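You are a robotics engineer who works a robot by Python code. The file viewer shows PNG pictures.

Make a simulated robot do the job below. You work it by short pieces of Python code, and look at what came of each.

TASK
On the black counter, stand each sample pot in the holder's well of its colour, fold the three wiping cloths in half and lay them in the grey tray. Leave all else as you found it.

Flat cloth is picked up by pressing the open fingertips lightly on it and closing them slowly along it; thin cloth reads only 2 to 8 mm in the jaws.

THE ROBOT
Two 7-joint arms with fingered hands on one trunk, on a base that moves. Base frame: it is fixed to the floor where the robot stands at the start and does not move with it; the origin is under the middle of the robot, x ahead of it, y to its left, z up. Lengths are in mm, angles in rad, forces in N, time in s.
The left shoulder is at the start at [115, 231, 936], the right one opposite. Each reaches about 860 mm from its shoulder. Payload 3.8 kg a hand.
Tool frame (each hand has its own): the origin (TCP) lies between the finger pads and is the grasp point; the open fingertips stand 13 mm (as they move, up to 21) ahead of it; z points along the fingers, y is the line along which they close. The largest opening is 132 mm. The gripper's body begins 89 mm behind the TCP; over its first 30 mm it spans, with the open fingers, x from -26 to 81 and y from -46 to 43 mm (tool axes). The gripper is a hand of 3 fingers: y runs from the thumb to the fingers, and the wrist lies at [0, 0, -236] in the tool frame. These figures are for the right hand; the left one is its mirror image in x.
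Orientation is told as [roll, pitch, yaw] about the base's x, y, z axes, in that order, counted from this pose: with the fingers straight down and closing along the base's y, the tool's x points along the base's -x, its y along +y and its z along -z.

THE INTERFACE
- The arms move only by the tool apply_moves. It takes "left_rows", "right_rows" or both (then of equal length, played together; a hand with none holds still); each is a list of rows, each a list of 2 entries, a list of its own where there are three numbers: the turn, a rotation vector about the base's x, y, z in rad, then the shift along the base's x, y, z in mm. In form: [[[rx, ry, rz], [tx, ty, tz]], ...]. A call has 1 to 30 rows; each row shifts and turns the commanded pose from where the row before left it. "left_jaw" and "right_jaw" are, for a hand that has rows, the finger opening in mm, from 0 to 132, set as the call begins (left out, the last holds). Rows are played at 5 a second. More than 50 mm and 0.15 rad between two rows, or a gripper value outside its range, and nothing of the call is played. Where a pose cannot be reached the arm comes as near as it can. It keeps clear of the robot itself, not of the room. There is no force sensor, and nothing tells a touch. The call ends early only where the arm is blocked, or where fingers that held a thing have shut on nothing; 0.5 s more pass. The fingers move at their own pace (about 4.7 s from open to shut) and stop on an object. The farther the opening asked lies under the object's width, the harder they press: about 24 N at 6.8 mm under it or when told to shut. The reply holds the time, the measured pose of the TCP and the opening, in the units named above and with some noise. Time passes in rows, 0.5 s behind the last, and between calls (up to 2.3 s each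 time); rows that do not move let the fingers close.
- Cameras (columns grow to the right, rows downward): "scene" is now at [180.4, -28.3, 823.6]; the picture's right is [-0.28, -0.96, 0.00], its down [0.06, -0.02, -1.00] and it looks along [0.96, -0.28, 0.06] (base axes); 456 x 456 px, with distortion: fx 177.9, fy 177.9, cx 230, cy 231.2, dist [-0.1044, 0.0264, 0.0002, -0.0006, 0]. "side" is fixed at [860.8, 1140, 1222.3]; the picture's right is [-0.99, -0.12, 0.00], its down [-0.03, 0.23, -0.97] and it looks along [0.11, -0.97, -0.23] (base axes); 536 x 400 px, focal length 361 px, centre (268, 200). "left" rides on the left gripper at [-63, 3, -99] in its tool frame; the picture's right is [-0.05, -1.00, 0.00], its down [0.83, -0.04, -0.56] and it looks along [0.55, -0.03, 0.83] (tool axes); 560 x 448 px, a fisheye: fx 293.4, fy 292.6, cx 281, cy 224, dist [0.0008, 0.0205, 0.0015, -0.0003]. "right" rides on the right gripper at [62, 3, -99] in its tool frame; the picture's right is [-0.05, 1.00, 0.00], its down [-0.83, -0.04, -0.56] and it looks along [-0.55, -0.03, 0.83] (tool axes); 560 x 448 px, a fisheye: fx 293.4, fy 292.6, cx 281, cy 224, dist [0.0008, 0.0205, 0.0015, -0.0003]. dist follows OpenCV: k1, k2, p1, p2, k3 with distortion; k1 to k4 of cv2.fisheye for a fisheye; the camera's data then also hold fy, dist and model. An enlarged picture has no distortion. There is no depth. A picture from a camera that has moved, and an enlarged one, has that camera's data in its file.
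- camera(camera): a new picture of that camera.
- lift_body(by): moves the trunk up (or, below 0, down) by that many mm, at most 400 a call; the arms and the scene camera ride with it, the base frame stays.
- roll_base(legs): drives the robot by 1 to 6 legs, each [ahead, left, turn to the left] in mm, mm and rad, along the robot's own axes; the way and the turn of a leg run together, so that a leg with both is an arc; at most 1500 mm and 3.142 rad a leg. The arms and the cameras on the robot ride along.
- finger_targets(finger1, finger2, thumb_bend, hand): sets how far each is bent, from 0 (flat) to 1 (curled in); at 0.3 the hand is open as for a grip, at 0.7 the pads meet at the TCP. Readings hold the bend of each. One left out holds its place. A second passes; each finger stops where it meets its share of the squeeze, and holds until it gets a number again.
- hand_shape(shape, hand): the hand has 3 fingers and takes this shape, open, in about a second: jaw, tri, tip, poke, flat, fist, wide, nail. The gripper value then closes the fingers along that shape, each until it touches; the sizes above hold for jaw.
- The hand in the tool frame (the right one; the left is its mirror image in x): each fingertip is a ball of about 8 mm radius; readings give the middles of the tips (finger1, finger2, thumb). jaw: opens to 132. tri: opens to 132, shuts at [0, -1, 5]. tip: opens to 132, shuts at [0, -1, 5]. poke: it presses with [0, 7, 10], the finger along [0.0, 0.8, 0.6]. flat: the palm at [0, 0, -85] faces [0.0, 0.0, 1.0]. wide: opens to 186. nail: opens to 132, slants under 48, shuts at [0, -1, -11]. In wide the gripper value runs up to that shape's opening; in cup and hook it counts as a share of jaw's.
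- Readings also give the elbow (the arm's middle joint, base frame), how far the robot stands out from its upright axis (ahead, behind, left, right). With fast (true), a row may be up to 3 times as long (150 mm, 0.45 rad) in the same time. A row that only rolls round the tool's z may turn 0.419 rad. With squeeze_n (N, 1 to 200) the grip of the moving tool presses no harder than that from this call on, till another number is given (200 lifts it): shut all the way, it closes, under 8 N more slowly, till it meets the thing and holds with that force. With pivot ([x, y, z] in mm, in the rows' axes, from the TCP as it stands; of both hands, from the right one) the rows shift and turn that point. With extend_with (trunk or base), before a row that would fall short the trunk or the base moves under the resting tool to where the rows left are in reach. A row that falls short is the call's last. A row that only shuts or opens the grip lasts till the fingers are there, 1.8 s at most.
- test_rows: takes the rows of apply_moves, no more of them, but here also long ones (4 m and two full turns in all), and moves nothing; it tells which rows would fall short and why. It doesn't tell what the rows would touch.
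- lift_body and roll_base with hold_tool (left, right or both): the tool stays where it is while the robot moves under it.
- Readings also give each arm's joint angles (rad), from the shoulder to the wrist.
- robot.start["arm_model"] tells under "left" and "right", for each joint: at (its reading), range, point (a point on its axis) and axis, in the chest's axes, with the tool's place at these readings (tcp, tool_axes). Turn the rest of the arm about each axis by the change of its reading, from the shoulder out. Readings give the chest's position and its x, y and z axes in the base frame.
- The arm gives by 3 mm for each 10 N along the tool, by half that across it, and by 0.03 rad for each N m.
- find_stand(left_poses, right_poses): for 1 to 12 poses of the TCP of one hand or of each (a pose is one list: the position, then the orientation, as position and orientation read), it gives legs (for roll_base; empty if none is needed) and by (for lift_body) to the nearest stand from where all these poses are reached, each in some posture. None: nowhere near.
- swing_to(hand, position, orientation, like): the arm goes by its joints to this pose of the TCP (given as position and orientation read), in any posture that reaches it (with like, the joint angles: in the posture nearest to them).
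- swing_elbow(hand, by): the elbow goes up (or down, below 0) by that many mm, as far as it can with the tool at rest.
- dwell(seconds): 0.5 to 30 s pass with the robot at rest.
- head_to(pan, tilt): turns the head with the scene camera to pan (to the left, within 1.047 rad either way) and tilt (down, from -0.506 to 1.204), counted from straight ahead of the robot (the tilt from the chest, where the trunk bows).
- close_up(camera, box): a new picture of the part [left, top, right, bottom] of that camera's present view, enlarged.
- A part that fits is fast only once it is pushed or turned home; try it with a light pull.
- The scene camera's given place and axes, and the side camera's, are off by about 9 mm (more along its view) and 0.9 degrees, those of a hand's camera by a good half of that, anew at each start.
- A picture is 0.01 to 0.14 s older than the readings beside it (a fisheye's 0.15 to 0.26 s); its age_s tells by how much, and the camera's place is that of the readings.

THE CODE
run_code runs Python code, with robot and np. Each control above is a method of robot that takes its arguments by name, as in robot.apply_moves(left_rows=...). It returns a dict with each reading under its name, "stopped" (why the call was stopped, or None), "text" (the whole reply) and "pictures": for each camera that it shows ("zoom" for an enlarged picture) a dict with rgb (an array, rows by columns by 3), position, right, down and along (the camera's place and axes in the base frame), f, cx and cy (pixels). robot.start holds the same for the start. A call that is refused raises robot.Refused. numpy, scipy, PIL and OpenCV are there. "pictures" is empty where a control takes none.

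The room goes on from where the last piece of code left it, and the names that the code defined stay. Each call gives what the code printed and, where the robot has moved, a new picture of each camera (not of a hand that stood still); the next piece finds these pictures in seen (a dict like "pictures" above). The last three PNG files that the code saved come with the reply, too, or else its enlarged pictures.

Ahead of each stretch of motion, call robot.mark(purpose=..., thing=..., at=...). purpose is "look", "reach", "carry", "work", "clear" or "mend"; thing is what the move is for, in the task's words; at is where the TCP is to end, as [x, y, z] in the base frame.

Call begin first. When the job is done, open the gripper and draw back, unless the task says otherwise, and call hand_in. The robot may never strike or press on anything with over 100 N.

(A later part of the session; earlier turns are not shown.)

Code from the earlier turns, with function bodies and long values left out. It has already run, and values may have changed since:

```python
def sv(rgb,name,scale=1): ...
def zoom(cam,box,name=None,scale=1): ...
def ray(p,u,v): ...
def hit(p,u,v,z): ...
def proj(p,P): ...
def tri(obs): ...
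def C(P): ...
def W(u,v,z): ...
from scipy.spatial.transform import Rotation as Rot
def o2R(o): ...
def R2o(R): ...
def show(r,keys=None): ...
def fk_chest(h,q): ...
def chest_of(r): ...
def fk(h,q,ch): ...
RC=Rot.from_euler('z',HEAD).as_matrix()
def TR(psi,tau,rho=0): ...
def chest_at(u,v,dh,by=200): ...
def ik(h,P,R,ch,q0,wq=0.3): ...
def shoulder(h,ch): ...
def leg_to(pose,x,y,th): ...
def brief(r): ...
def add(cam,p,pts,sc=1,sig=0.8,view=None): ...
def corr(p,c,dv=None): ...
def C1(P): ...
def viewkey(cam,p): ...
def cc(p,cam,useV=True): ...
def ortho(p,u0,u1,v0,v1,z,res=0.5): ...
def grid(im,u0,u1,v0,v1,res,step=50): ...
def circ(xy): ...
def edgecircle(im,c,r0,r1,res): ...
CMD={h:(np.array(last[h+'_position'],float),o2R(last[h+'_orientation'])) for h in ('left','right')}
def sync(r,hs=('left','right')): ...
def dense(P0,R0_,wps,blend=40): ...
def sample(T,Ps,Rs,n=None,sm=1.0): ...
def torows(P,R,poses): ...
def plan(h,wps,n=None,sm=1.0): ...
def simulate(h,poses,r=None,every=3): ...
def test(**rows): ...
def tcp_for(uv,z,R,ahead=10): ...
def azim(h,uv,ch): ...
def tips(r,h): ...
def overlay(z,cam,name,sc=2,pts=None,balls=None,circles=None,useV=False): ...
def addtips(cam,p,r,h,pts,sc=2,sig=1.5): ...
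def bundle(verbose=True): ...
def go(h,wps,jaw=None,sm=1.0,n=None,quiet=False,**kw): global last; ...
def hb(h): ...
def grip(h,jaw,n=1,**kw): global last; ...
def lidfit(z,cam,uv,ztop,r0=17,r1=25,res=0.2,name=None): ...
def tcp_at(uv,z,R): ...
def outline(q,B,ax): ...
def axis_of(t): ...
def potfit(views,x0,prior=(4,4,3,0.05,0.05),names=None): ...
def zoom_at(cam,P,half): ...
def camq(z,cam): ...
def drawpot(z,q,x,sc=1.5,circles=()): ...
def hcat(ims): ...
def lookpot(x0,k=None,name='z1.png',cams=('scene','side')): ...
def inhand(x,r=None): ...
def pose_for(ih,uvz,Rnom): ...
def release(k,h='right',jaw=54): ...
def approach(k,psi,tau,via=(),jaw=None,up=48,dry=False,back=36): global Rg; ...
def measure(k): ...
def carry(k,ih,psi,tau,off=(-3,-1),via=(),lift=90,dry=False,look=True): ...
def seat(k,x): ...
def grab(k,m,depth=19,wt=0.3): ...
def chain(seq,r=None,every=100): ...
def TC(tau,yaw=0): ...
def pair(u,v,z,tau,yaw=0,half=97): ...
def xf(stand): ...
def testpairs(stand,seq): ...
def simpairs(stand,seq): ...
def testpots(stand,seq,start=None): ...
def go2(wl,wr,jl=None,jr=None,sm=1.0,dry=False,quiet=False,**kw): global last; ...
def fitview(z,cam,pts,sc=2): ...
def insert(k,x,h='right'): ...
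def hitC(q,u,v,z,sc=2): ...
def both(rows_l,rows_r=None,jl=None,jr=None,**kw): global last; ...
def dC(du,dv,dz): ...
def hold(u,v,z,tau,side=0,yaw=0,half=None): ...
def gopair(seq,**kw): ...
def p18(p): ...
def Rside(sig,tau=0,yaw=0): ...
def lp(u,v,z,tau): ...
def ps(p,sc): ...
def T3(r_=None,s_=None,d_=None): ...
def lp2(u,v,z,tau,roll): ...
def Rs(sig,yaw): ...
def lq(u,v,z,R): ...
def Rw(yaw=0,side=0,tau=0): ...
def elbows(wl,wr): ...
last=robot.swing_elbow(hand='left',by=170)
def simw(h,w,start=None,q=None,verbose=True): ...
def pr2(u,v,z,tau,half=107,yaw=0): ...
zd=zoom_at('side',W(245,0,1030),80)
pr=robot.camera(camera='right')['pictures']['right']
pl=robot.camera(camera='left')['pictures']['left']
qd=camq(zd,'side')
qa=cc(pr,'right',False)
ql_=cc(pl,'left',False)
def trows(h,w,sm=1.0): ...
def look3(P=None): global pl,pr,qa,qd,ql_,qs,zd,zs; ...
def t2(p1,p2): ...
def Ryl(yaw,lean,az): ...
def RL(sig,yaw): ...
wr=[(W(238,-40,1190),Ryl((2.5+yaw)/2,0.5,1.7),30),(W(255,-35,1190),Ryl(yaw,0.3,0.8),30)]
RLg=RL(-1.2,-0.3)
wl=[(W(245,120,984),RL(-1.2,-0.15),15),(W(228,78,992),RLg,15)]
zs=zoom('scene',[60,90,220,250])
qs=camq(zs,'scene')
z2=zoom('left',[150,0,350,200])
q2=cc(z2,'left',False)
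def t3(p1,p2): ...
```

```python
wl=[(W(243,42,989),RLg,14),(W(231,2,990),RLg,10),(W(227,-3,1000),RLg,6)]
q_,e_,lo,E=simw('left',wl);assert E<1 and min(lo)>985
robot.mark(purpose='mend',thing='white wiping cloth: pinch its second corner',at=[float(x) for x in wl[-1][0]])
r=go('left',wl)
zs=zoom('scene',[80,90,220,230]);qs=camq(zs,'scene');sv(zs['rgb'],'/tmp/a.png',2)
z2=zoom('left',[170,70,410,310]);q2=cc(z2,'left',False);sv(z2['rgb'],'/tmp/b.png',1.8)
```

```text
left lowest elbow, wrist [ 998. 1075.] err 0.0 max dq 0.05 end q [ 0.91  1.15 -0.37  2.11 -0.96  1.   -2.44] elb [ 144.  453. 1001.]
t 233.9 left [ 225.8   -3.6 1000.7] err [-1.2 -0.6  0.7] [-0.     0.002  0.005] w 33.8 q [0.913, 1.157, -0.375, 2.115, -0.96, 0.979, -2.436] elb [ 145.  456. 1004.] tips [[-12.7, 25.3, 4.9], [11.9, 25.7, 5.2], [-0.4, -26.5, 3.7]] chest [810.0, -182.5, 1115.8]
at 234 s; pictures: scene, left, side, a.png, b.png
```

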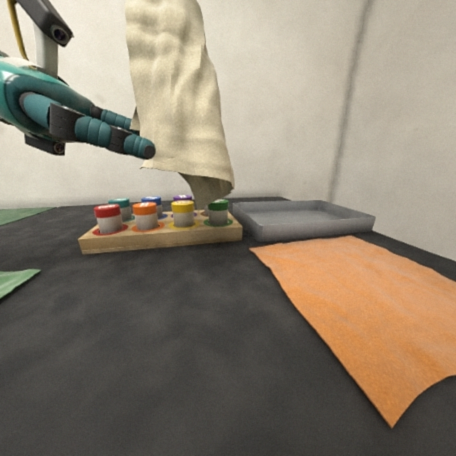

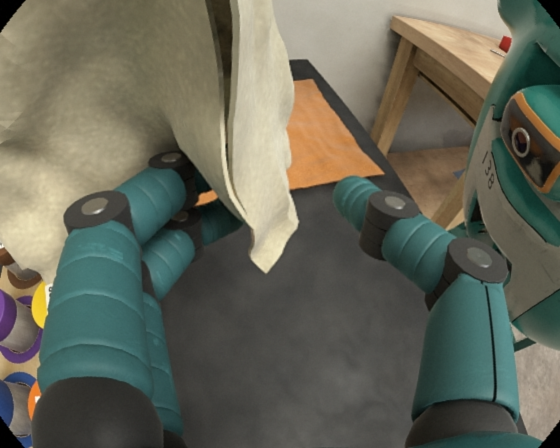

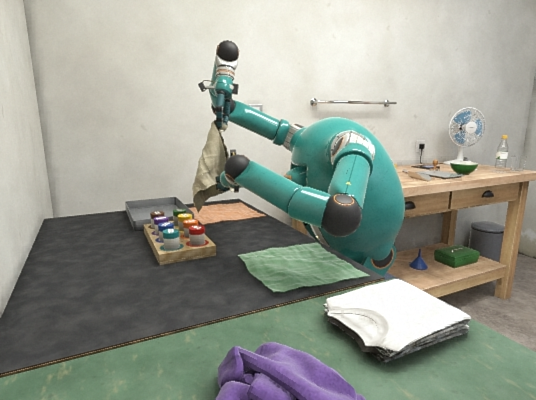

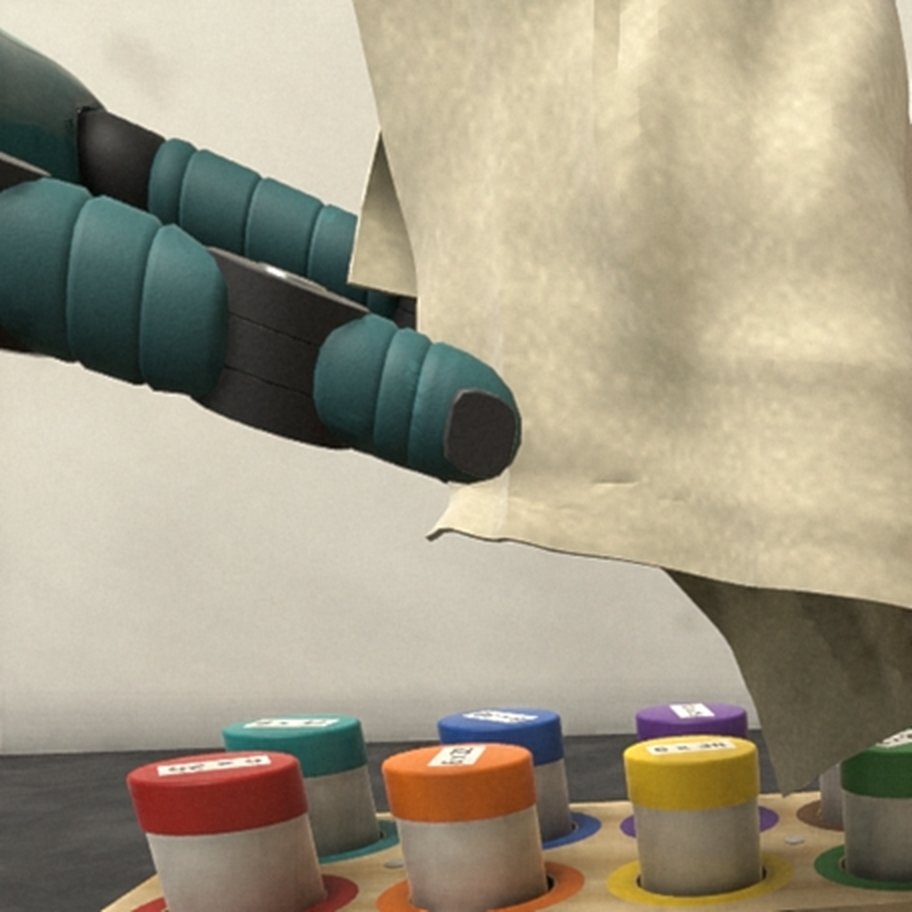

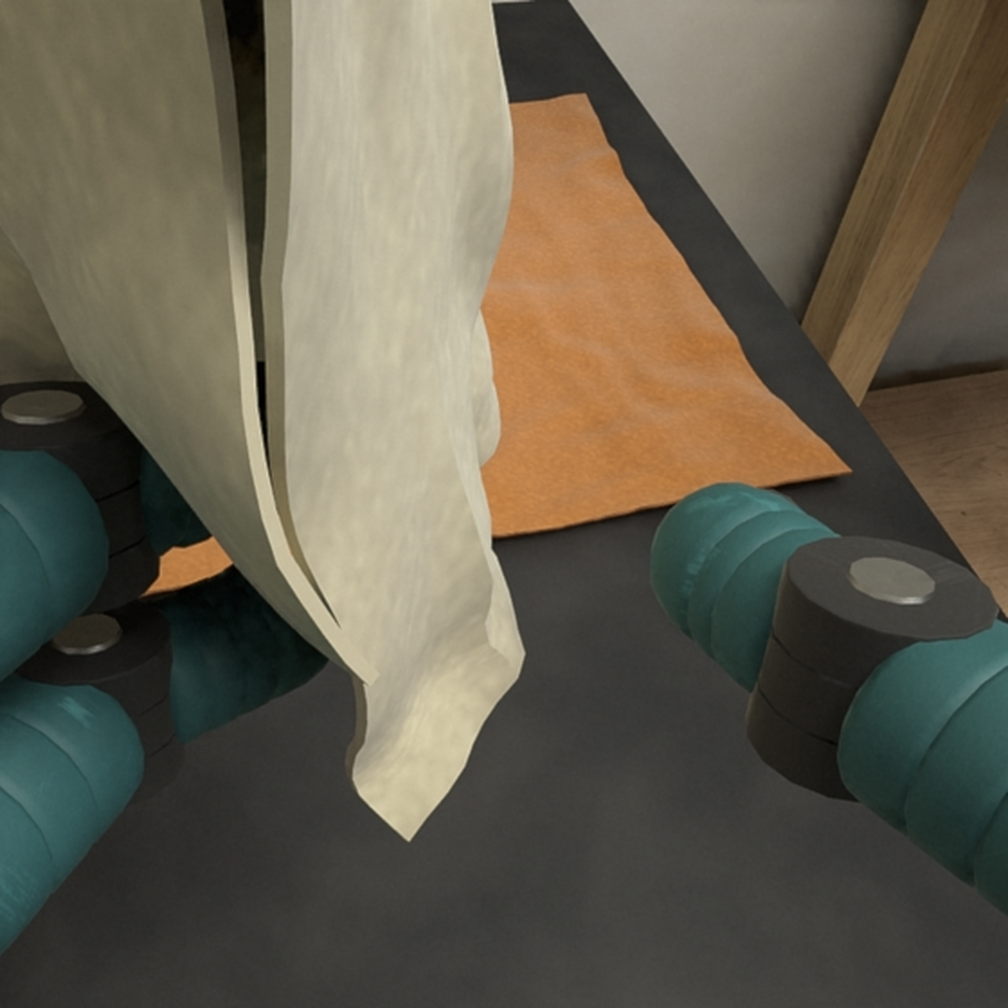

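```python
r=grip('left',0,n=8,squeeze_n=6)
zs=zoom('scene',[80,90,220,230]);qs=camq(zs,'scene');sv(zs['rgb'],'/tmp/a.png',2)
z2=zoom('left',[170,70,410,310]);q2=cc(z2,'left',False);sv(z2['rgb'],'/tmp/b.png',1.8)
z3=zoom_at('right',CMD['right'][0],90);sv(z3['rgb'],'/tmp/c.png',1.4)
```

```text
t 236.9 left [ 225.9   -3.4 1000.5] err [-1.1 -0.4  0.5] [-0.     0.003  0.006] w 0.0 q [0.913, 1.157, -0.375, 2.115, -0.96, 0.979, -2.436] elb [ 145.  456. 1004.] tips [[-12.3, 4.3, 6.4], [11.7, 5.2, 7.5], [0.2, -7.5, 5.7]] chest [810.0, -182.5, 1115.8]
at 237 s; pictures: scene, left, side, a.png, b.png, c.png
```

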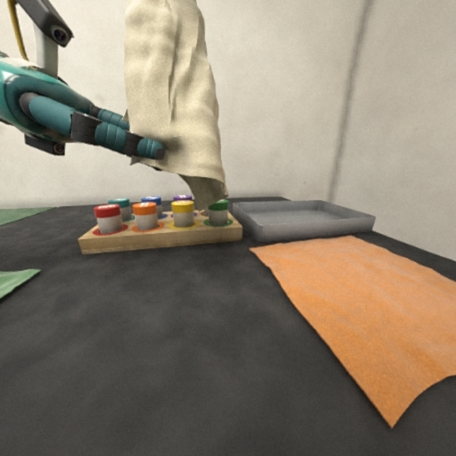

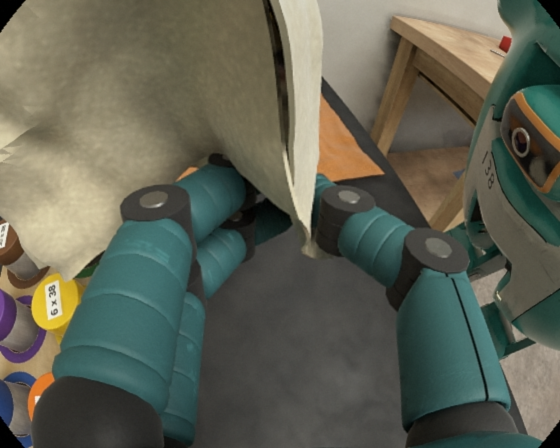

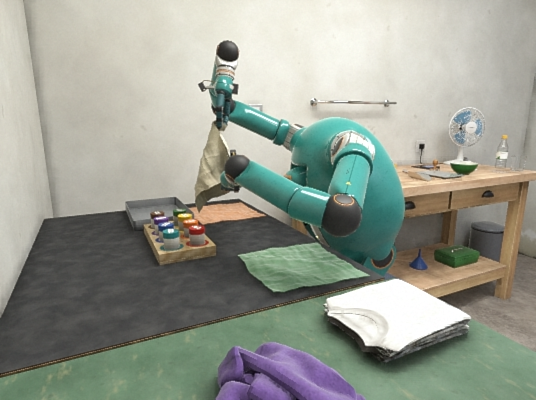

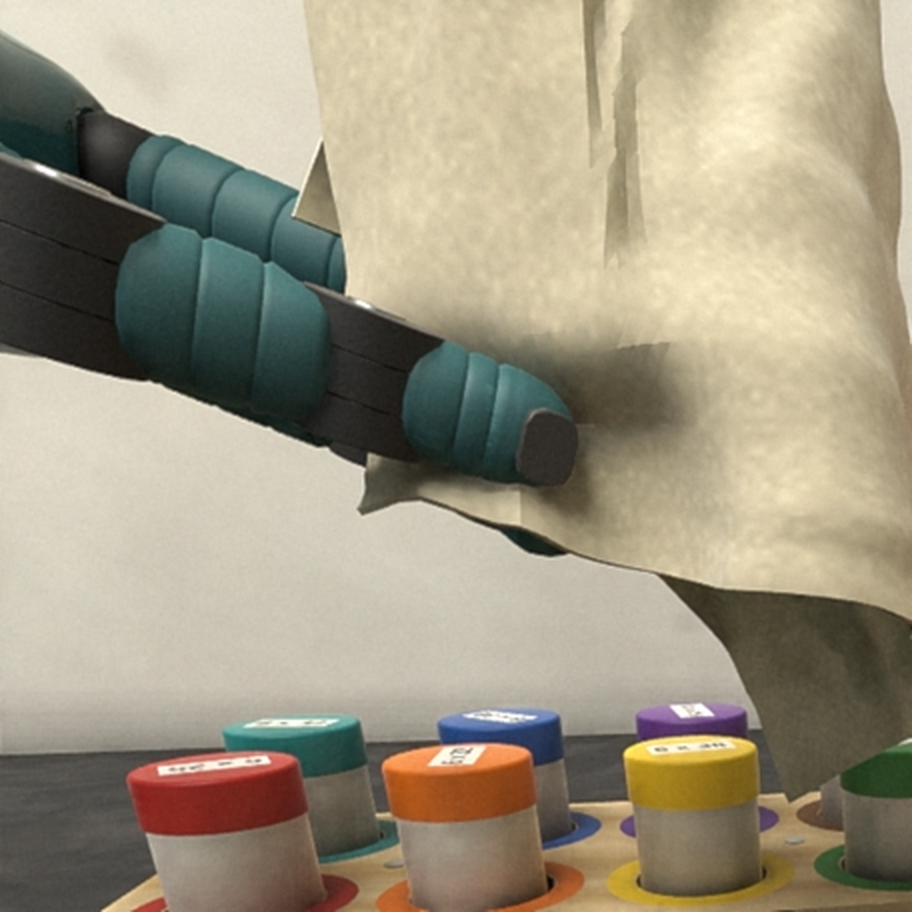

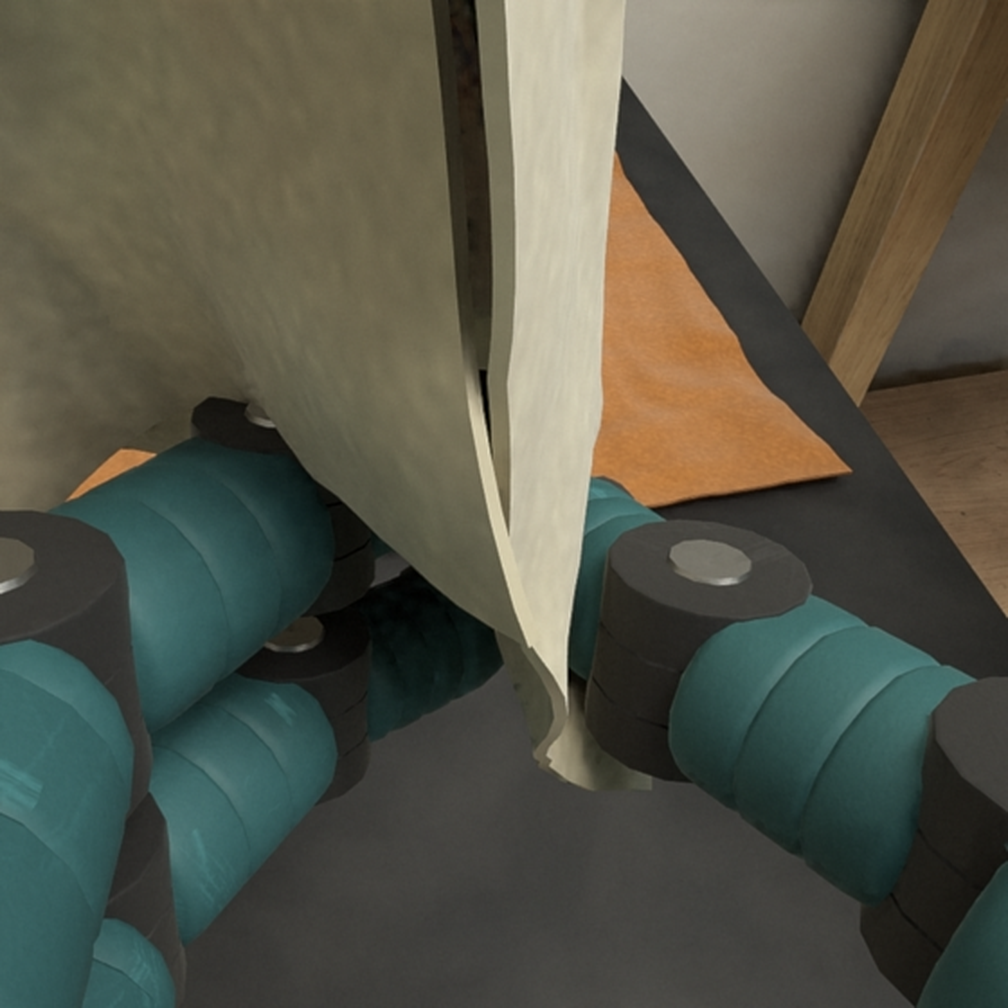

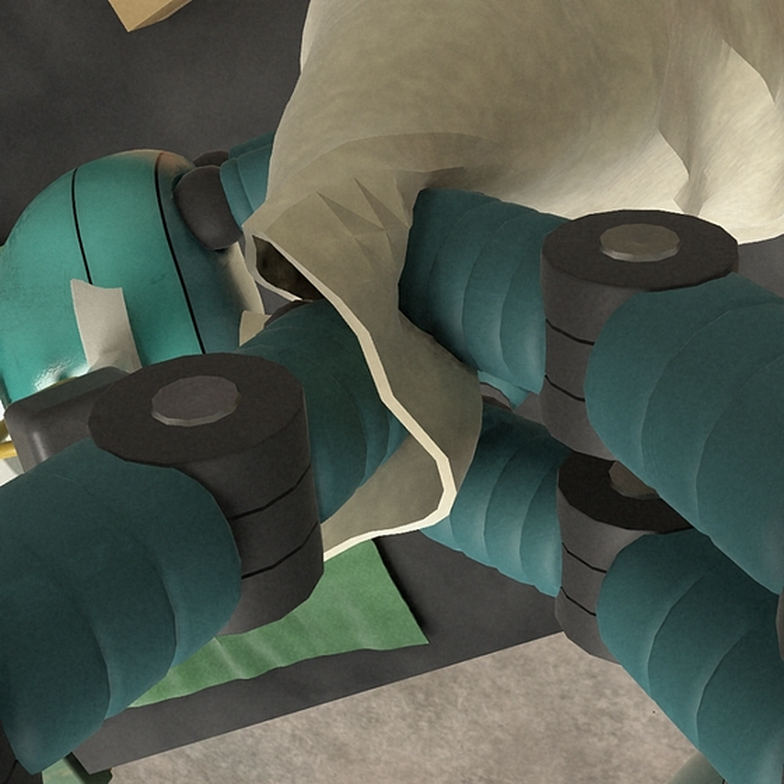

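```python
def Rx(a): return Rot.from_rotvec(RC@np.array([a,0,0.])).as_matrix()
def Rzz(a): return Rot.from_euler('z',a).as_matrix()
def RR(sig,tau,yaw=0): return Rzz(yaw)@Rx(sig)@TR(0,tau,-np.pi/2)
PIN={'left':np.array([0,-1.5,6.5]),'right':np.array([0,-0.5,6.5])}
def atpin(h,P,R): return (W(*P)-R@PIN[h],R)
pl0=C1(CMD['left'][0]+CMD['left'][1]@PIN['left']);pr0=C1(CMD['right'][0]+CMD['right'][1]@PIN['right']);print(pl0,pr0,np.linalg.norm(pl0-pr0))
wl=[(*atpin('left',(215,25,1025),RL(-0.8,-0.2)),20),(*atpin('left',(225,40,1075),Rside(-0.4,0.25)),20),(*atpin('left',(240,40,1125),Rside(0,0.5)),20)]
wr=[(*atpin('right',(250,-75,1185),RR(0.45,0.25,0.65)),20),(*atpin('right',(245,-135,1160),RR(0.75,0.25,0.3)),20),(*atpin('right',(240,-162,1125),RR(1.0,0.25,0)),20)]
for a_,b_ in zip(wl,wr): print(np.linalg.norm(a_[0]+a_[1]@PIN['left']-b_[0]-b_[1]@PIN['right']))
simw('left',wl);simw('right',wr);go2(wl,wr,dry=True)
```

```text
[223.8  -8.3 997.6] [ 256.6  -33.2 1183.9] 190.79711737864392
191.89841062395485
195.57607215607953
202.0000000000001
left lowest elbow, wrist [1013. 1096.] err 0.0 max dq 0.17 end q [ 2.18  1.02 -0.9   2.21 -1.42  1.99 -1.27] elb [ 230.  307. 1254.]
right lowest elbow, wrist [1119. 1252.] err 0.0 max dq 0.13 end q [ 1.35  1.36 -0.42  2.03  2.2  -1.08 -2.19] elb [ -22. -536. 1119.]
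15 every row is in reach
left fingertips at the last pose, as now bent (base frame): [[1122.0, 53.0, 1128.0], [1110.0, 74.0, 1128.0], [1106.0, 57.0, 1123.0]]
right fingertips at the last pose, as now bent (base frame): [[1221.0, -115.0, 1114.0], [1214.0, -105.0, 1134.0], [1229.0, -106.0, 1126.0]]
at 237 s; pictures: scene, side
```

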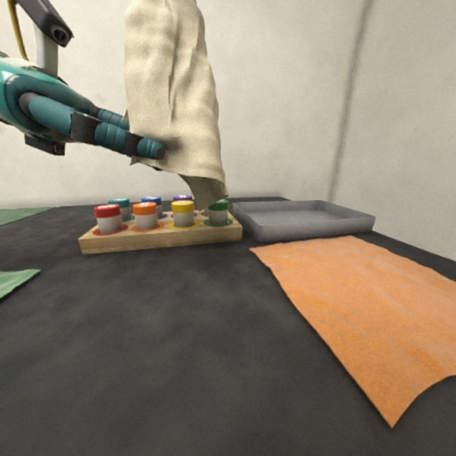

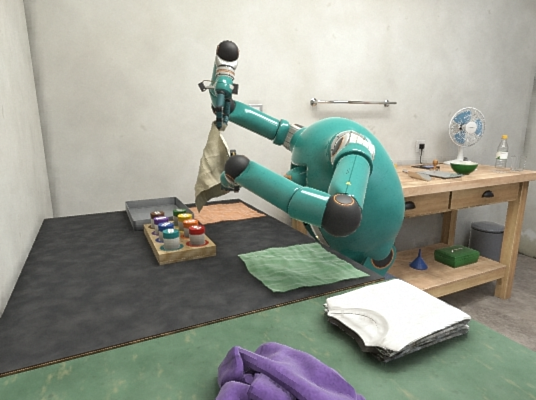

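```python
robot.mark(purpose='mend',thing='white wiping cloth: spread it between both hands',at=[float(x) for x in wl[-1][0]])
r=go2(wl,wr)
def look4(Pc=(240,-60,1010)):
    global qs,qd,qa,ql_,zs,zd,pr,pl
    zd=zoom_at('side',W(*Pc),80);pr=robot.camera(camera='right')['pictures']['right'];pl=robot.camera(camera='left')['pictures']['left']
    zs=robot.camera(camera='scene')['pictures']['scene']
    qs=camq(zs,'scene');qd=camq(zd,'side');qa=cc(pr,'right',False);ql_=cc(pl,'left',False)
    sv(zs['rgb'],'/tmp/a.png',2);sv(zd['rgb'],'/tmp/b.png',2)
look4()
```

```text
t 240.5 left [ 237.    39.4 1131.8] err [-1.2 -0.6  0.4] [-0.003 -0.003  0.007] w 0.0 q [2.306, 1.08, -1.056, 2.22, -1.379, 1.861, -1.279] elb [ 212.  319. 1284.] tips [[-12.3, 4.3, 6.4], [11.7, 5.2, 7.5], [0.2, -7.5, 5.7]] chest [809.7, -182.5, 1117.0]
t 240.5 right [ 237.4 -167.2 1127.7] err [-0.6 -0.  -0.6] [ 0.002 -0.001 -0.001] w 0.0 q [1.339, 1.368, -0.417, 2.039, 2.204, -1.075, -2.192] elb [ -24. -537. 1120.] tips [[12.9, 4.4, 7.2], [-12.7, 6.5, 6.4], [-0.5, -6.6, 6.4]] chest [809.7, -182.5, 1117.0]
at 241 s; pictures: scene, right, left, side, a.png, b.png
```

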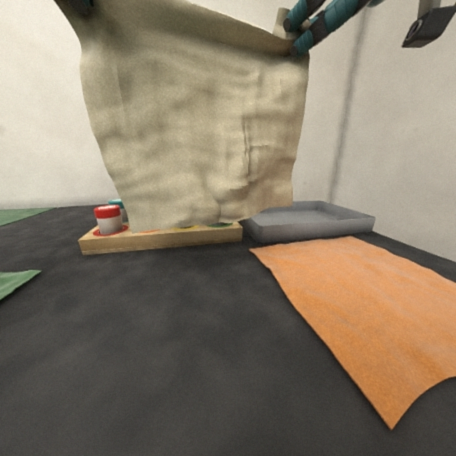

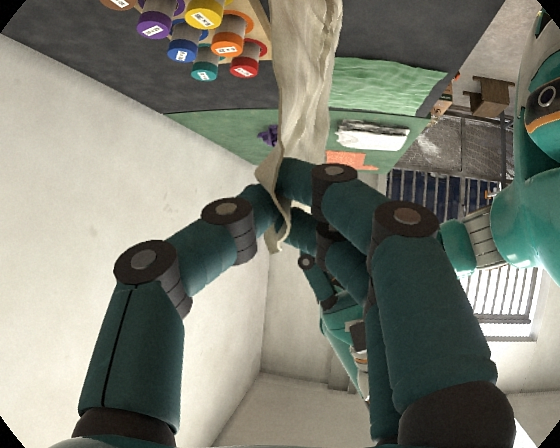

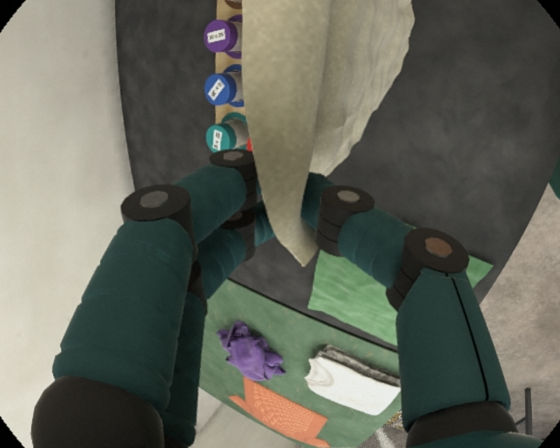

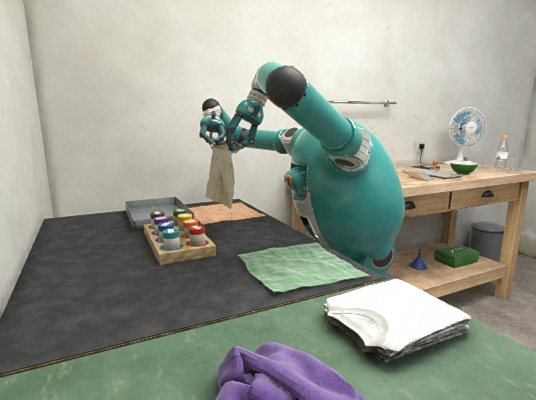

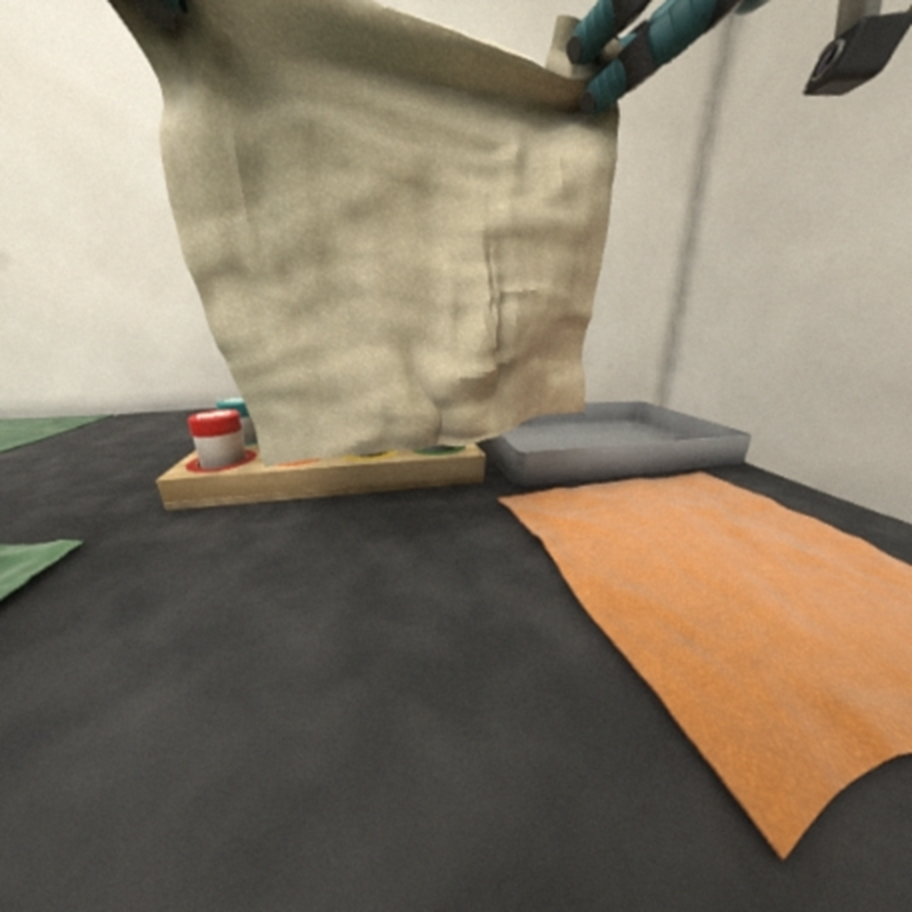

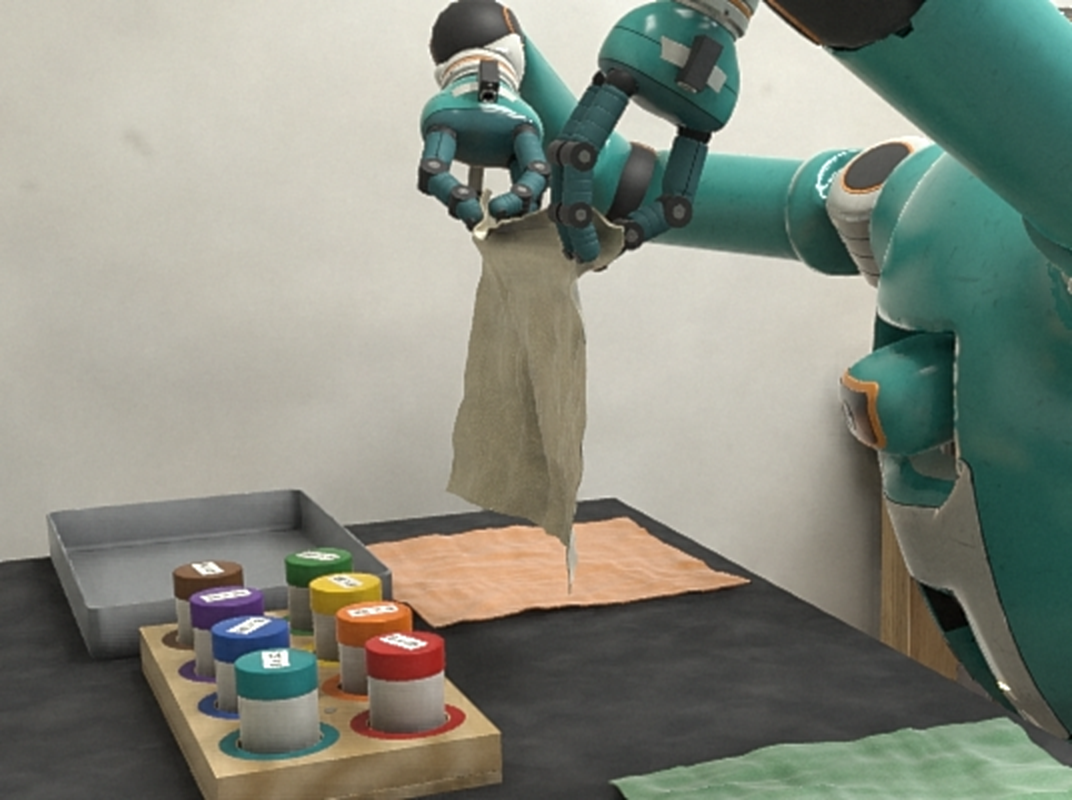

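```python
look4()
z3=zoom_at('right',CMD['right'][0],110);sv(z3['rgb'],'/tmp/c.png',1.4)
```

```text
at 243 s; pictures: a.png, b.png, c.png
```

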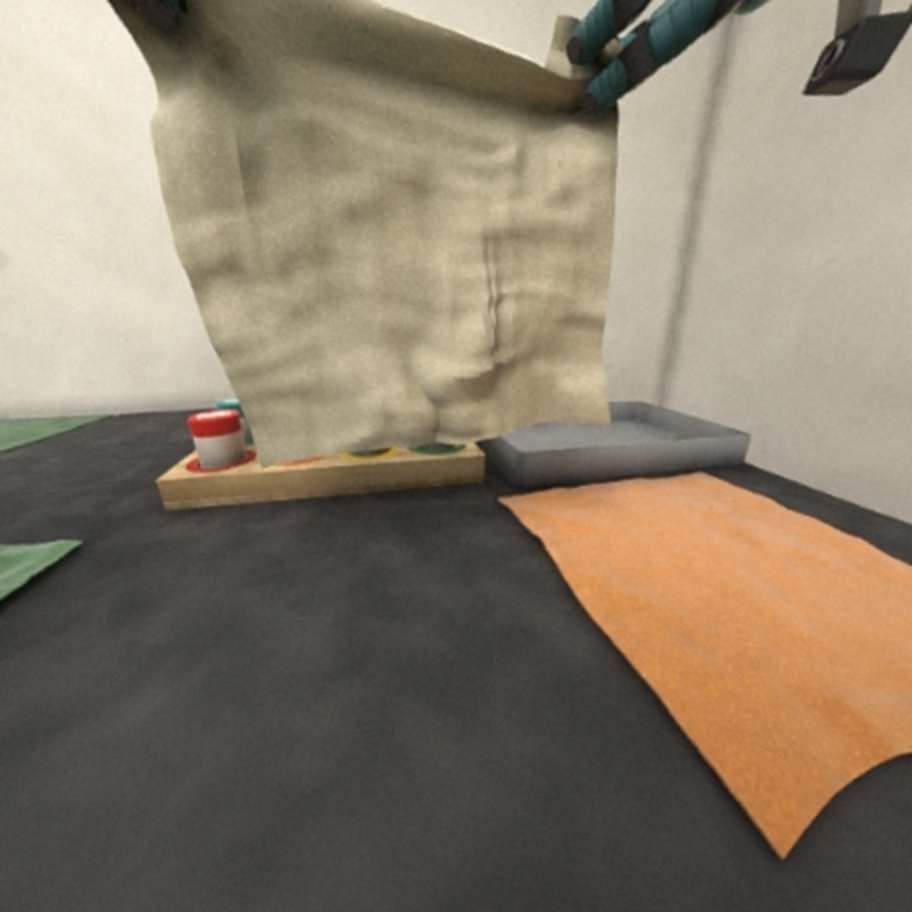

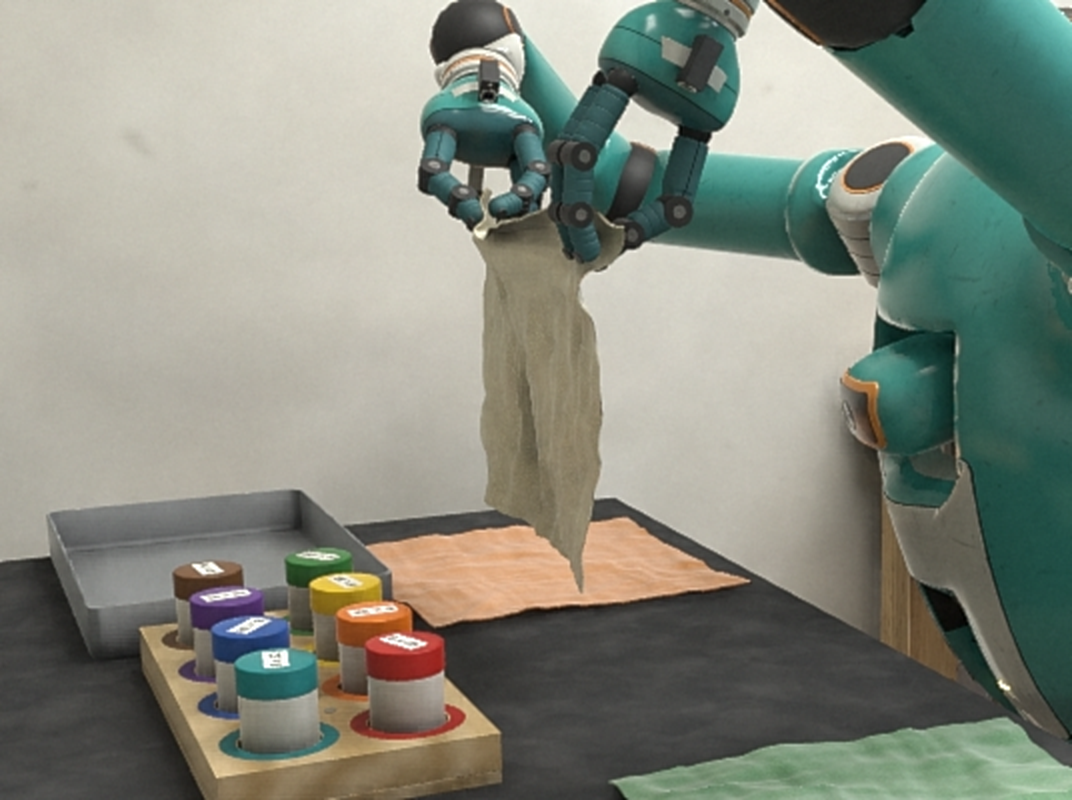

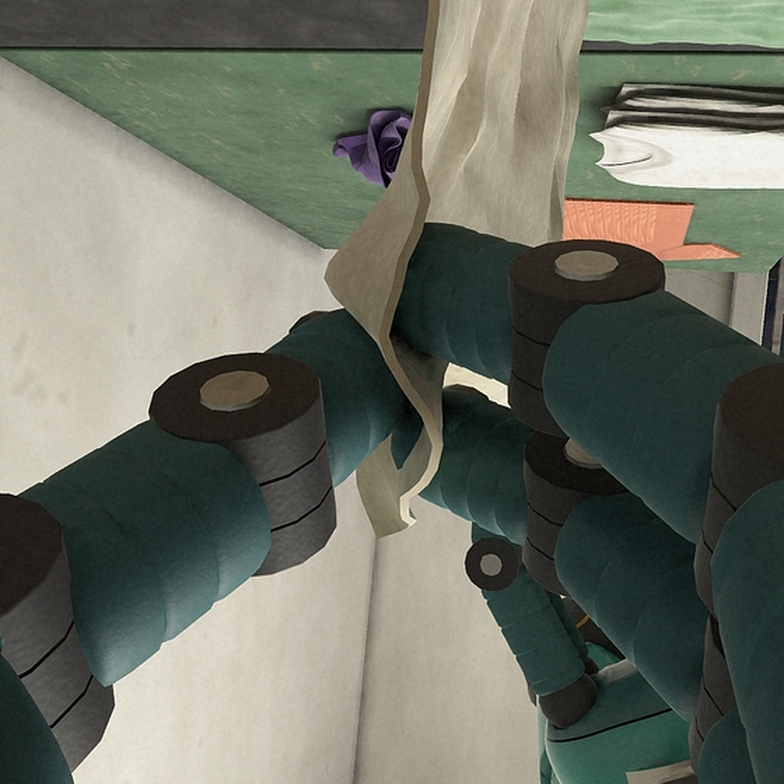

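```python
print('B',T3(None,(264,466),(582,594)))
print('A',T3(None,(610,421),(486,501)))
print('C',T3(None,(575,18),(487,190)))
print(T3(None,(152,120),(603,400)))
print([C1(t) for t in tips(last,'right')],[C1(t) for t in tips(last,'left')])
for nm,p in dict(top=(450,30),mid=(440,441)).items():
    o,d=ray(qs,*ps(p,2));print(nm,[C(o+d*t).tolist() for t in (210,230,250,270)])
```

```text
B (array([248.6,  37.7, 904.9]), [0.3, 0.3])
A (array([ 236.1, -203.5,  919.9]), [5.4, 5.4])
C (array([ 241.3, -151.8, 1148.8]), [1.8, 1.8])
(array([ 227.5,   49.3, 1050.8]), [22.9, 22.9])
[array([ 234.9, -167.4, 1112.5]), array([ 232.7, -153.8, 1134.2]), array([ 245.3, -163.1, 1125.7])] [array([ 243.9,   27.1, 1128.3]), array([ 245.1,   51.1, 1127.7]), array([ 233.2,   39.5, 1123.2])]
top [[190.0, -72.0, 1101.0], [207.0, -75.0, 1112.0], [223.0, -79.0, 1123.0], [239.0, -83.0, 1133.0]]
mid [[214.0, -71.0, 925.0], [233.0, -75.0, 919.0], [252.0, -79.0, 913.0], [271.0, -82.0, 907.0]]
at 243 s; pictures: none, as the robot has not moved
```

```python
def Ry(t): return Rot.from_rotvec(RC@np.array([0,-t,0.])).as_matrix()
def RR2(sig,tau): return Ry(tau)@Rx(sig)@TR(0,0,-np.pi/2)
def RL2(sig,tau): return Ry(tau)@Rx(sig)@TC(0)
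def wp(u,v,z,tl,sr,tr,dz=-12,du=0,half=96,sp=22,sl=0.0):
    return (*atpin('left',(u,v+half,z),RL2(sl,tl)),sp),(*atpin('right',(u+du,v-half,z+dz),RR2(sr,tr)),sp)
print(np.round(RC.T@RR2(1.0,0.3),2),np.round(RC.T@CMD['right'][1],2))
A1=[wp(243,-120,1127,0.52,1.0,0.3),wp(250,-260,1127,0.58,1.0,0.3),wp(295,-322,1124,0.62,0.95,0.3),wp(348,-322,1100,0.66,0.95,0.3,sp=16),wp(358,-322,1060,0.68,0.9,0.3,sp=13),wp(462,-322,968,0.74,0.85,0.35,sp=15)]
A2=[wp(455,-322,930,0.7,0.7,0.45,dz=-8,du=3,sp=12),wp(420,-322,880,0.6,0.5,0.5,dz=-3,du=8,sp=12),wp(392,-322,853,0.55,0.4,0.55,dz=0,du=10,sp=8)]
for A in (A1,A1+A2):
    simw('left',[a_[0] for a_ in A]);simw('right',[a_[1] for a_ in A])
go2([a_[0] for a_ in A1],[a_[1] for a_ in A1],sm=2,dry=True)
for h,i in (('left',0),('right',1)):
    P,R,_=A2[-1][i];x=62 if h=='right' else -63
    print(h,'cam',C(P+R@np.array([x,3,-99])),'knuckles',[C(P+R@np.array([a_,b_,-42])).tolist() for a_,b_ in ((12,45),(-12,45),(0,-45))])
```

```text
[[ 0.25 -0.96  0.16]
 [-0.54  0.    0.84]
 [-0.8  -0.3  -0.52]] [[-0.   -0.97  0.25]
 [-0.54  0.21  0.82]
 [-0.84 -0.13 -0.52]]
left lowest elbow, wrist [1179. 1148.] err 0.0 max dq 0.1 end q [ 2.17  0.22 -1.55  0.99 -2.02  1.35 -1.61] elb [ 218.   60. 1179.]
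right lowest elbow, wrist [1034. 1132.] err 78.7 max dq 0.17 end q [ 1.32  0.92 -0.19  1.02  1.57 -1.55 -2.98] elb [  61. -470. 1035.]
left lowest elbow, wrist [1128. 1061.] err 0.0 max dq 0.1 end q [ 2.02  0.18 -1.57  1.11 -1.99  1.34 -1.48] elb [ 224.   62. 1128.]
right lowest elbow, wrist [1032. 1049.] err 76.5 max dq 0.17 end q [ 1.13  1.24 -0.69  1.49  1.58 -0.97 -2.98] elb [ -23. -529. 1051.]
33 right hand would fall short: row 16, 17, 18, 19, 20, 22, 23, 24, 25, 26, 27, 28, 29, 30 (row 16: joint 6, 7 at its end (1 is at the shoulder); short by 6.0 mm and 0.0 rad; no clear posture reaches the last pose from here; it does with the base 100.0 mm ahead and 0.0 to the left; it does with the tool turned by [0.297, -0.209, -0.367] rad about the base axes; with extend_with the robot looks for a place from which the rows are in reach)
left fingertips at the last pose, as now bent (base frame): [[1442.0, -55.0, 983.0], [1430.0, -34.0, 983.0], [1428.0, -50.0, 976.0]]
right fingertips at the last pose, as now bent (base frame): [[1541.0, -213.0, 957.0], [1526.0, -205.0, 974.0], [1543.0, -203.0, 970.0]]
left cam [ 341. -289.  945.] knuckles [[406.0, -214.0, 919.0], [406.0, -238.0, 919.0], [330.0, -226.0, 872.0]]
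right cam [ 361. -516.  913.] knuckles [[342.0, -448.0, 863.0], [337.0, -426.0, 871.0], [417.0, -437.0, 914.0]]
at 243 s; pictures: scene, side
```

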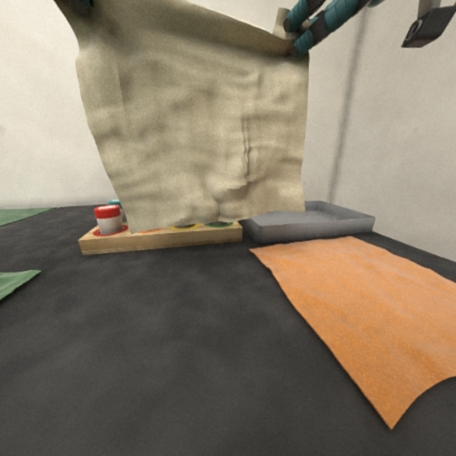

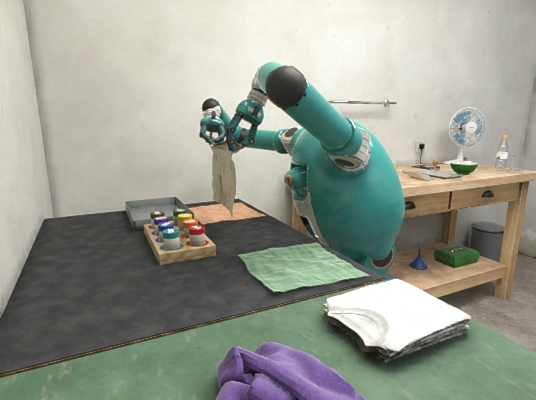

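```python
def RR3(sig,tau,yaw): return Ry(tau)@Rzz(yaw)@Rx(sig)@TR(0,0,-np.pi/2)
def wp(u,v,z,tl,sr,tr,yr,dz=-12,du=0,half=96,sp=22,sl=0.0):
    return (*atpin('left',(u,v+half,z),RL2(sl,tl)),sp),(*atpin('right',(u+du,v-half,z+dz),RR3(sr,tr,yr)),sp)
def mk(sr,tr,yr,sre,tre,yre):
    A1=[wp(243,-120,1127,0.52,(1+sr)/2,0.3,yr/3),wp(250,-260,1127,0.58,sr,tr,yr*.8),wp(295,-322,1124,0.62,sr,tr,yr),wp(348,-322,1100,0.66,sr,tr,yr,sp=16),wp(358,-322,1060,0.68,sr,tr,yr,sp=13),wp(462,-322,968,0.74,sr,tr,yr,sp=15)]
    A2=[wp(455,-322,930,0.7,(2*sr+sre)/3,(2*tr+tre)/3,yr,dz=-8,du=3,sp=12),wp(420,-322,880,0.6,(sr+2*sre)/3,(tr+2*tre)/3,yre,dz=-3,du=8,sp=12),wp(392,-322,853,0.55,sre,tre,yre,dz=0,du=10,sp=8)]
    return A1,A2
for par in [(0.8,0.4,-0.3,0.4,0.55,-0.3),(0.8,0.6,-0.2,0.4,0.55,-0.3),(0.7,0.3,-0.45,0.4,0.5,-0.4),(0.8,0.5,-0.45,0.4,0.5,-0.4),(0.5,0.3,-0.3,0.4,0.4,-0.3),(1.0,0.5,-0.4,0.4,0.4,-0.3)]:
    A1,A2=mk(*par);print(par)
    q_=None;e_=None;out=[]
    for a_ in A1+A2:
        q_,e_,lo,E=simw('right',[a_[1]],e_,q_,False);out.append((round(q_[6],2),round(E),round(lo[0])))
    print(out)
```

```text
(0.8, 0.4, -0.3, 0.4, 0.55, -0.3)
[(np.float64(-2.5), 0, 1119), (np.float64(-2.81), 0, 1120), (np.float64(-2.89), 0, 1121), (np.float64(-2.93), 0, 1102), (np.float64(-2.98), 0, 1079), (np.float64(-2.98), 33, 1011), (np.float64(-2.98), 32, 1010), (np.float64(-2.98), 24, 996), (np.float64(-2.9), 9, 992)]
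(0.8, 0.6, -0.2, 0.4, 0.55, -0.3)
[(np.float64(-2.53), 0, 1117), (np.float64(-2.96), 0, 1105), (np.float64(-2.98), 0, 1054), (np.float64(-2.98), 4, 1004), (np.float64(-2.98), 15, 984), (np.float64(-2.98), 57, 984), (np.float64(-2.98), 56, 999), (np.float64(-2.98), 42, 991), (np.float64(-2.9), 12, 991)]
(0.7, 0.3, -0.45, 0.4, 0.5, -0.4)
[(np.float64(-2.42), 0, 1121), (np.float64(-2.61), 0, 1131), (np.float64(-2.65), 0, 1151), (np.float64(-2.67), 0, 1125), (np.float64(-2.72), 0, 1107), (np.float64(-2.98), 0, 1066), (np.float64(-2.94), 0, 1049), (np.float64(-2.9), 0, 1031), (np.float64(-2.77), 0, 1029)]
(0.8, 0.5, -0.45, 0.4, 0.5, -0.4)
[(np.float64(-2.46), 0, 1120), (np.float64(-2.72), 0, 1105), (np.float64(-2.82), 0, 1100), (np.float64(-2.85), 0, 1081), (np.float64(-2.91), 0, 1061), (np.float64(-2.98), 18, 978), (np.float64(-2.98), 17, 984), (np.float64(-2.96), 7, 979), (np.float64(-2.78), 0, 976)]
(0.5, 0.3, -0.3, 0.4, 0.4, -0.3)
[(np.float64(-2.37), 0, 1122), (np.float64(-2.51), 0, 1143), (np.float64(-2.64), 0, 1162), (np.float64(-2.7), 0, 1145), (np.float64(-2.73), 0, 1128), (np.float64(-2.98), 3, 1079), (np.float64(-2.98), 2, 1059), (np.float64(-2.92), 0, 1028), (np.float64(-2.86), 0, 1014)]
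(1.0, 0.5, -0.4, 0.4, 0.4, -0.3)
[(np.float64(-2.56), 0, 1101), (np.float64(-2.9), 0, 1065), (np.float64(-2.98), 0, 1060), (np.float64(-2.98), 0, 1028), (np.float64(-2.98), 0, 975), (np.float64(-2.98), 48, 957), (np.float64(-2.98), 46, 965), (np.float64(-2.98), 27, 979), (np.float64(-2.86), 14, 993)]
at 243 s; pictures: none, as the robot has not moved
```

```python
H=93
A1=[wp(243,-120,1127,0.52,0.9,0.28,-0.12,half=H),wp(250,-260,1127,0.58,0.78,0.28,-0.3,half=H),wp(295,-322,1124,0.62,0.75,0.28,-0.38,half=H),wp(348,-322,1100,0.66,0.72,0.26,-0.42,sp=16,half=H),wp(358,-322,1060,0.68,0.7,0.26,-0.45,sp=13,half=H),wp(460,-322,968,0.74,0.62,0.25,-0.52,sp=15,half=H)]
A2=[wp(453,-322,930,0.7,0.55,0.3,-0.48,dz=-8,du=3,sp=12,half=H),wp(420,-322,880,0.6,0.45,0.38,-0.4,dz=-3,du=8,sp=12,half=H),wp(392,-322,853,0.55,0.4,0.42,-0.35,dz=0,du=10,sp=8,half=H)]
q_=None;e_=None;out=[]
for a_ in A1+A2:
    q_,e_,lo,E=simw('right',[a_[1]],e_,q_,False);out.append((round(float(q_[6]),2),round(E),round(lo[0])))
print(out)
simw('left',[a_[0] for a_ in A1+A2])
go2([a_[0] for a_ in A1],[a_[1] for a_ in A1],sm=2,dry=True)
# coarse test of the whole way
def longrows(h,w):
    P,R=CMD[h];rows=[]
    for p,r_,_ in w: rows.append([Rot.from_matrix(r_@R.T).as_rotvec().tolist(),(p-P).tolist()]);P,R=p,r_
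    return rows
print(robot.test_rows(left_rows=longrows('left',[a_[0] for a_ in A1+A2]),right_rows=longrows('right',[a_[1] for a_ in A1+A2]))['text'])
```

```text
[(-2.46, 0, 1120), (-2.67, 0, 1121), (-2.71, 0, 1139), (-2.68, 0, 1123), (-2.68, 0, 1108), (-2.79, 0, 1077), (-2.82, 0, 1064), (-2.81, 0, 1047), (-2.8, 0, 1042)]
left lowest elbow, wrist [1127. 1061.] err 0.0 max dq 0.1 end q [ 2.02  0.17 -1.57  1.09 -1.99  1.34 -1.49] elb [ 222.   59. 1127.]
33 every row is in reach
left fingertips at the last pose, as now bent (base frame): [[1442.0, -58.0, 984.0], [1430.0, -37.0, 984.0], [1428.0, -53.0, 976.0]]
right fingertips at the last pose, as now bent (base frame): [[1532.0, -213.0, 958.0], [1526.0, -197.0, 974.0], [1541.0, -205.0, 969.0]]
every row is in reach
left fingertips at the last pose, as now bent (base frame): [[1397.0, -88.0, 856.0], [1385.0, -68.0, 856.0], [1382.0, -84.0, 851.0]]
right fingertips at the last pose, as now bent (base frame): [[1497.0, -240.0, 845.0], [1487.0, -222.0, 857.0], [1503.0, -229.0, 856.0]]
at 243 s; pictures: scene, side
```

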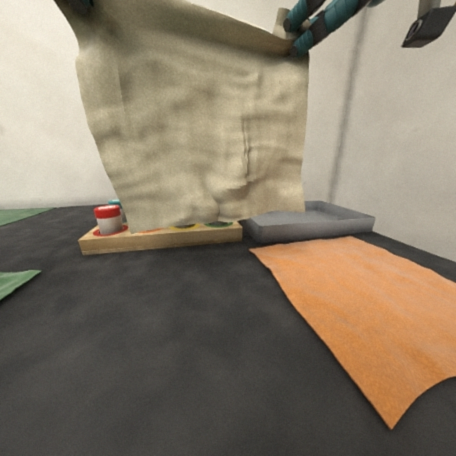

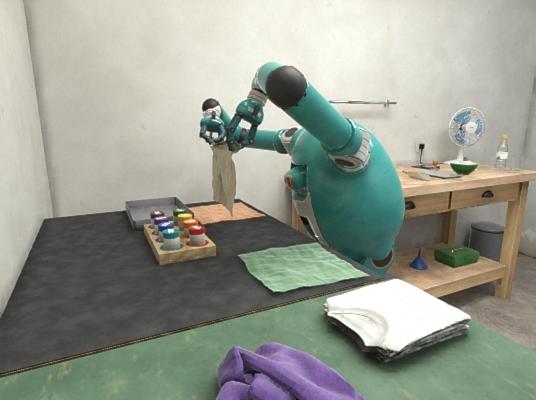

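```python
robot.mark(purpose='carry',thing='white wiping cloth to the grey tray',at=[float(x) for x in A1[3][0][0]])
r=go2([a_[0] for a_ in A1[:4]],[a_[1] for a_ in A1[:4]],sm=2)
def look5(box=[200,40,420,260],Pc=(380,-322,980),hs=65):
    global qs,qd,qa,ql_,zs,zd,pr,pl
    zd=zoom_at('side',W(*Pc),hs);pr=robot.camera(camera='right')['pictures']['right'];pl=robot.camera(camera='left')['pictures']['left']
    zs=zoom('scene',box)
    qs=camq(zs,'scene');qd=camq(zd,'side');qa=cc(pr,'right',False);ql_=cc(pl,'left',False)
    sv(zs['rgb'],'/tmp/a.png',2);sv(zd['rgb'],'/tmp/b.png',2)
look5()
```

```text
t 247.4 left [ 344.1 -229.4 1105.2] err [-1.1 -0.4 -0.9] [ 0.    -0.005  0.007] w 0.0 q [2.449, 0.293, -1.45, 1.208, -1.731, 1.602, -1.524] elb [ 187.   67. 1278.] tips [[-12.3, 4.3, 6.4], [11.7, 5.2, 7.5], [0.2, -7.5, 5.7]] chest [809.0, -182.8, 1118.8]
t 247.4 right [ 344.3 -418.2 1091.7] err [-0.3  0.5 -0.5] [ 0.     0.001 -0.003] w 0.0 q [1.304, 1.395, -0.403, 1.353, 2.068, -1.424, -2.674] elb [ -34. -540. 1123.] tips [[12.9, 4.4, 7.2], [-12.7, 6.5, 6.4], [-0.5, -6.6, 6.4]] chest [809.0, -182.8, 1118.8]
at 248 s; pictures: scene, right, left, side, a.png, b.png
```

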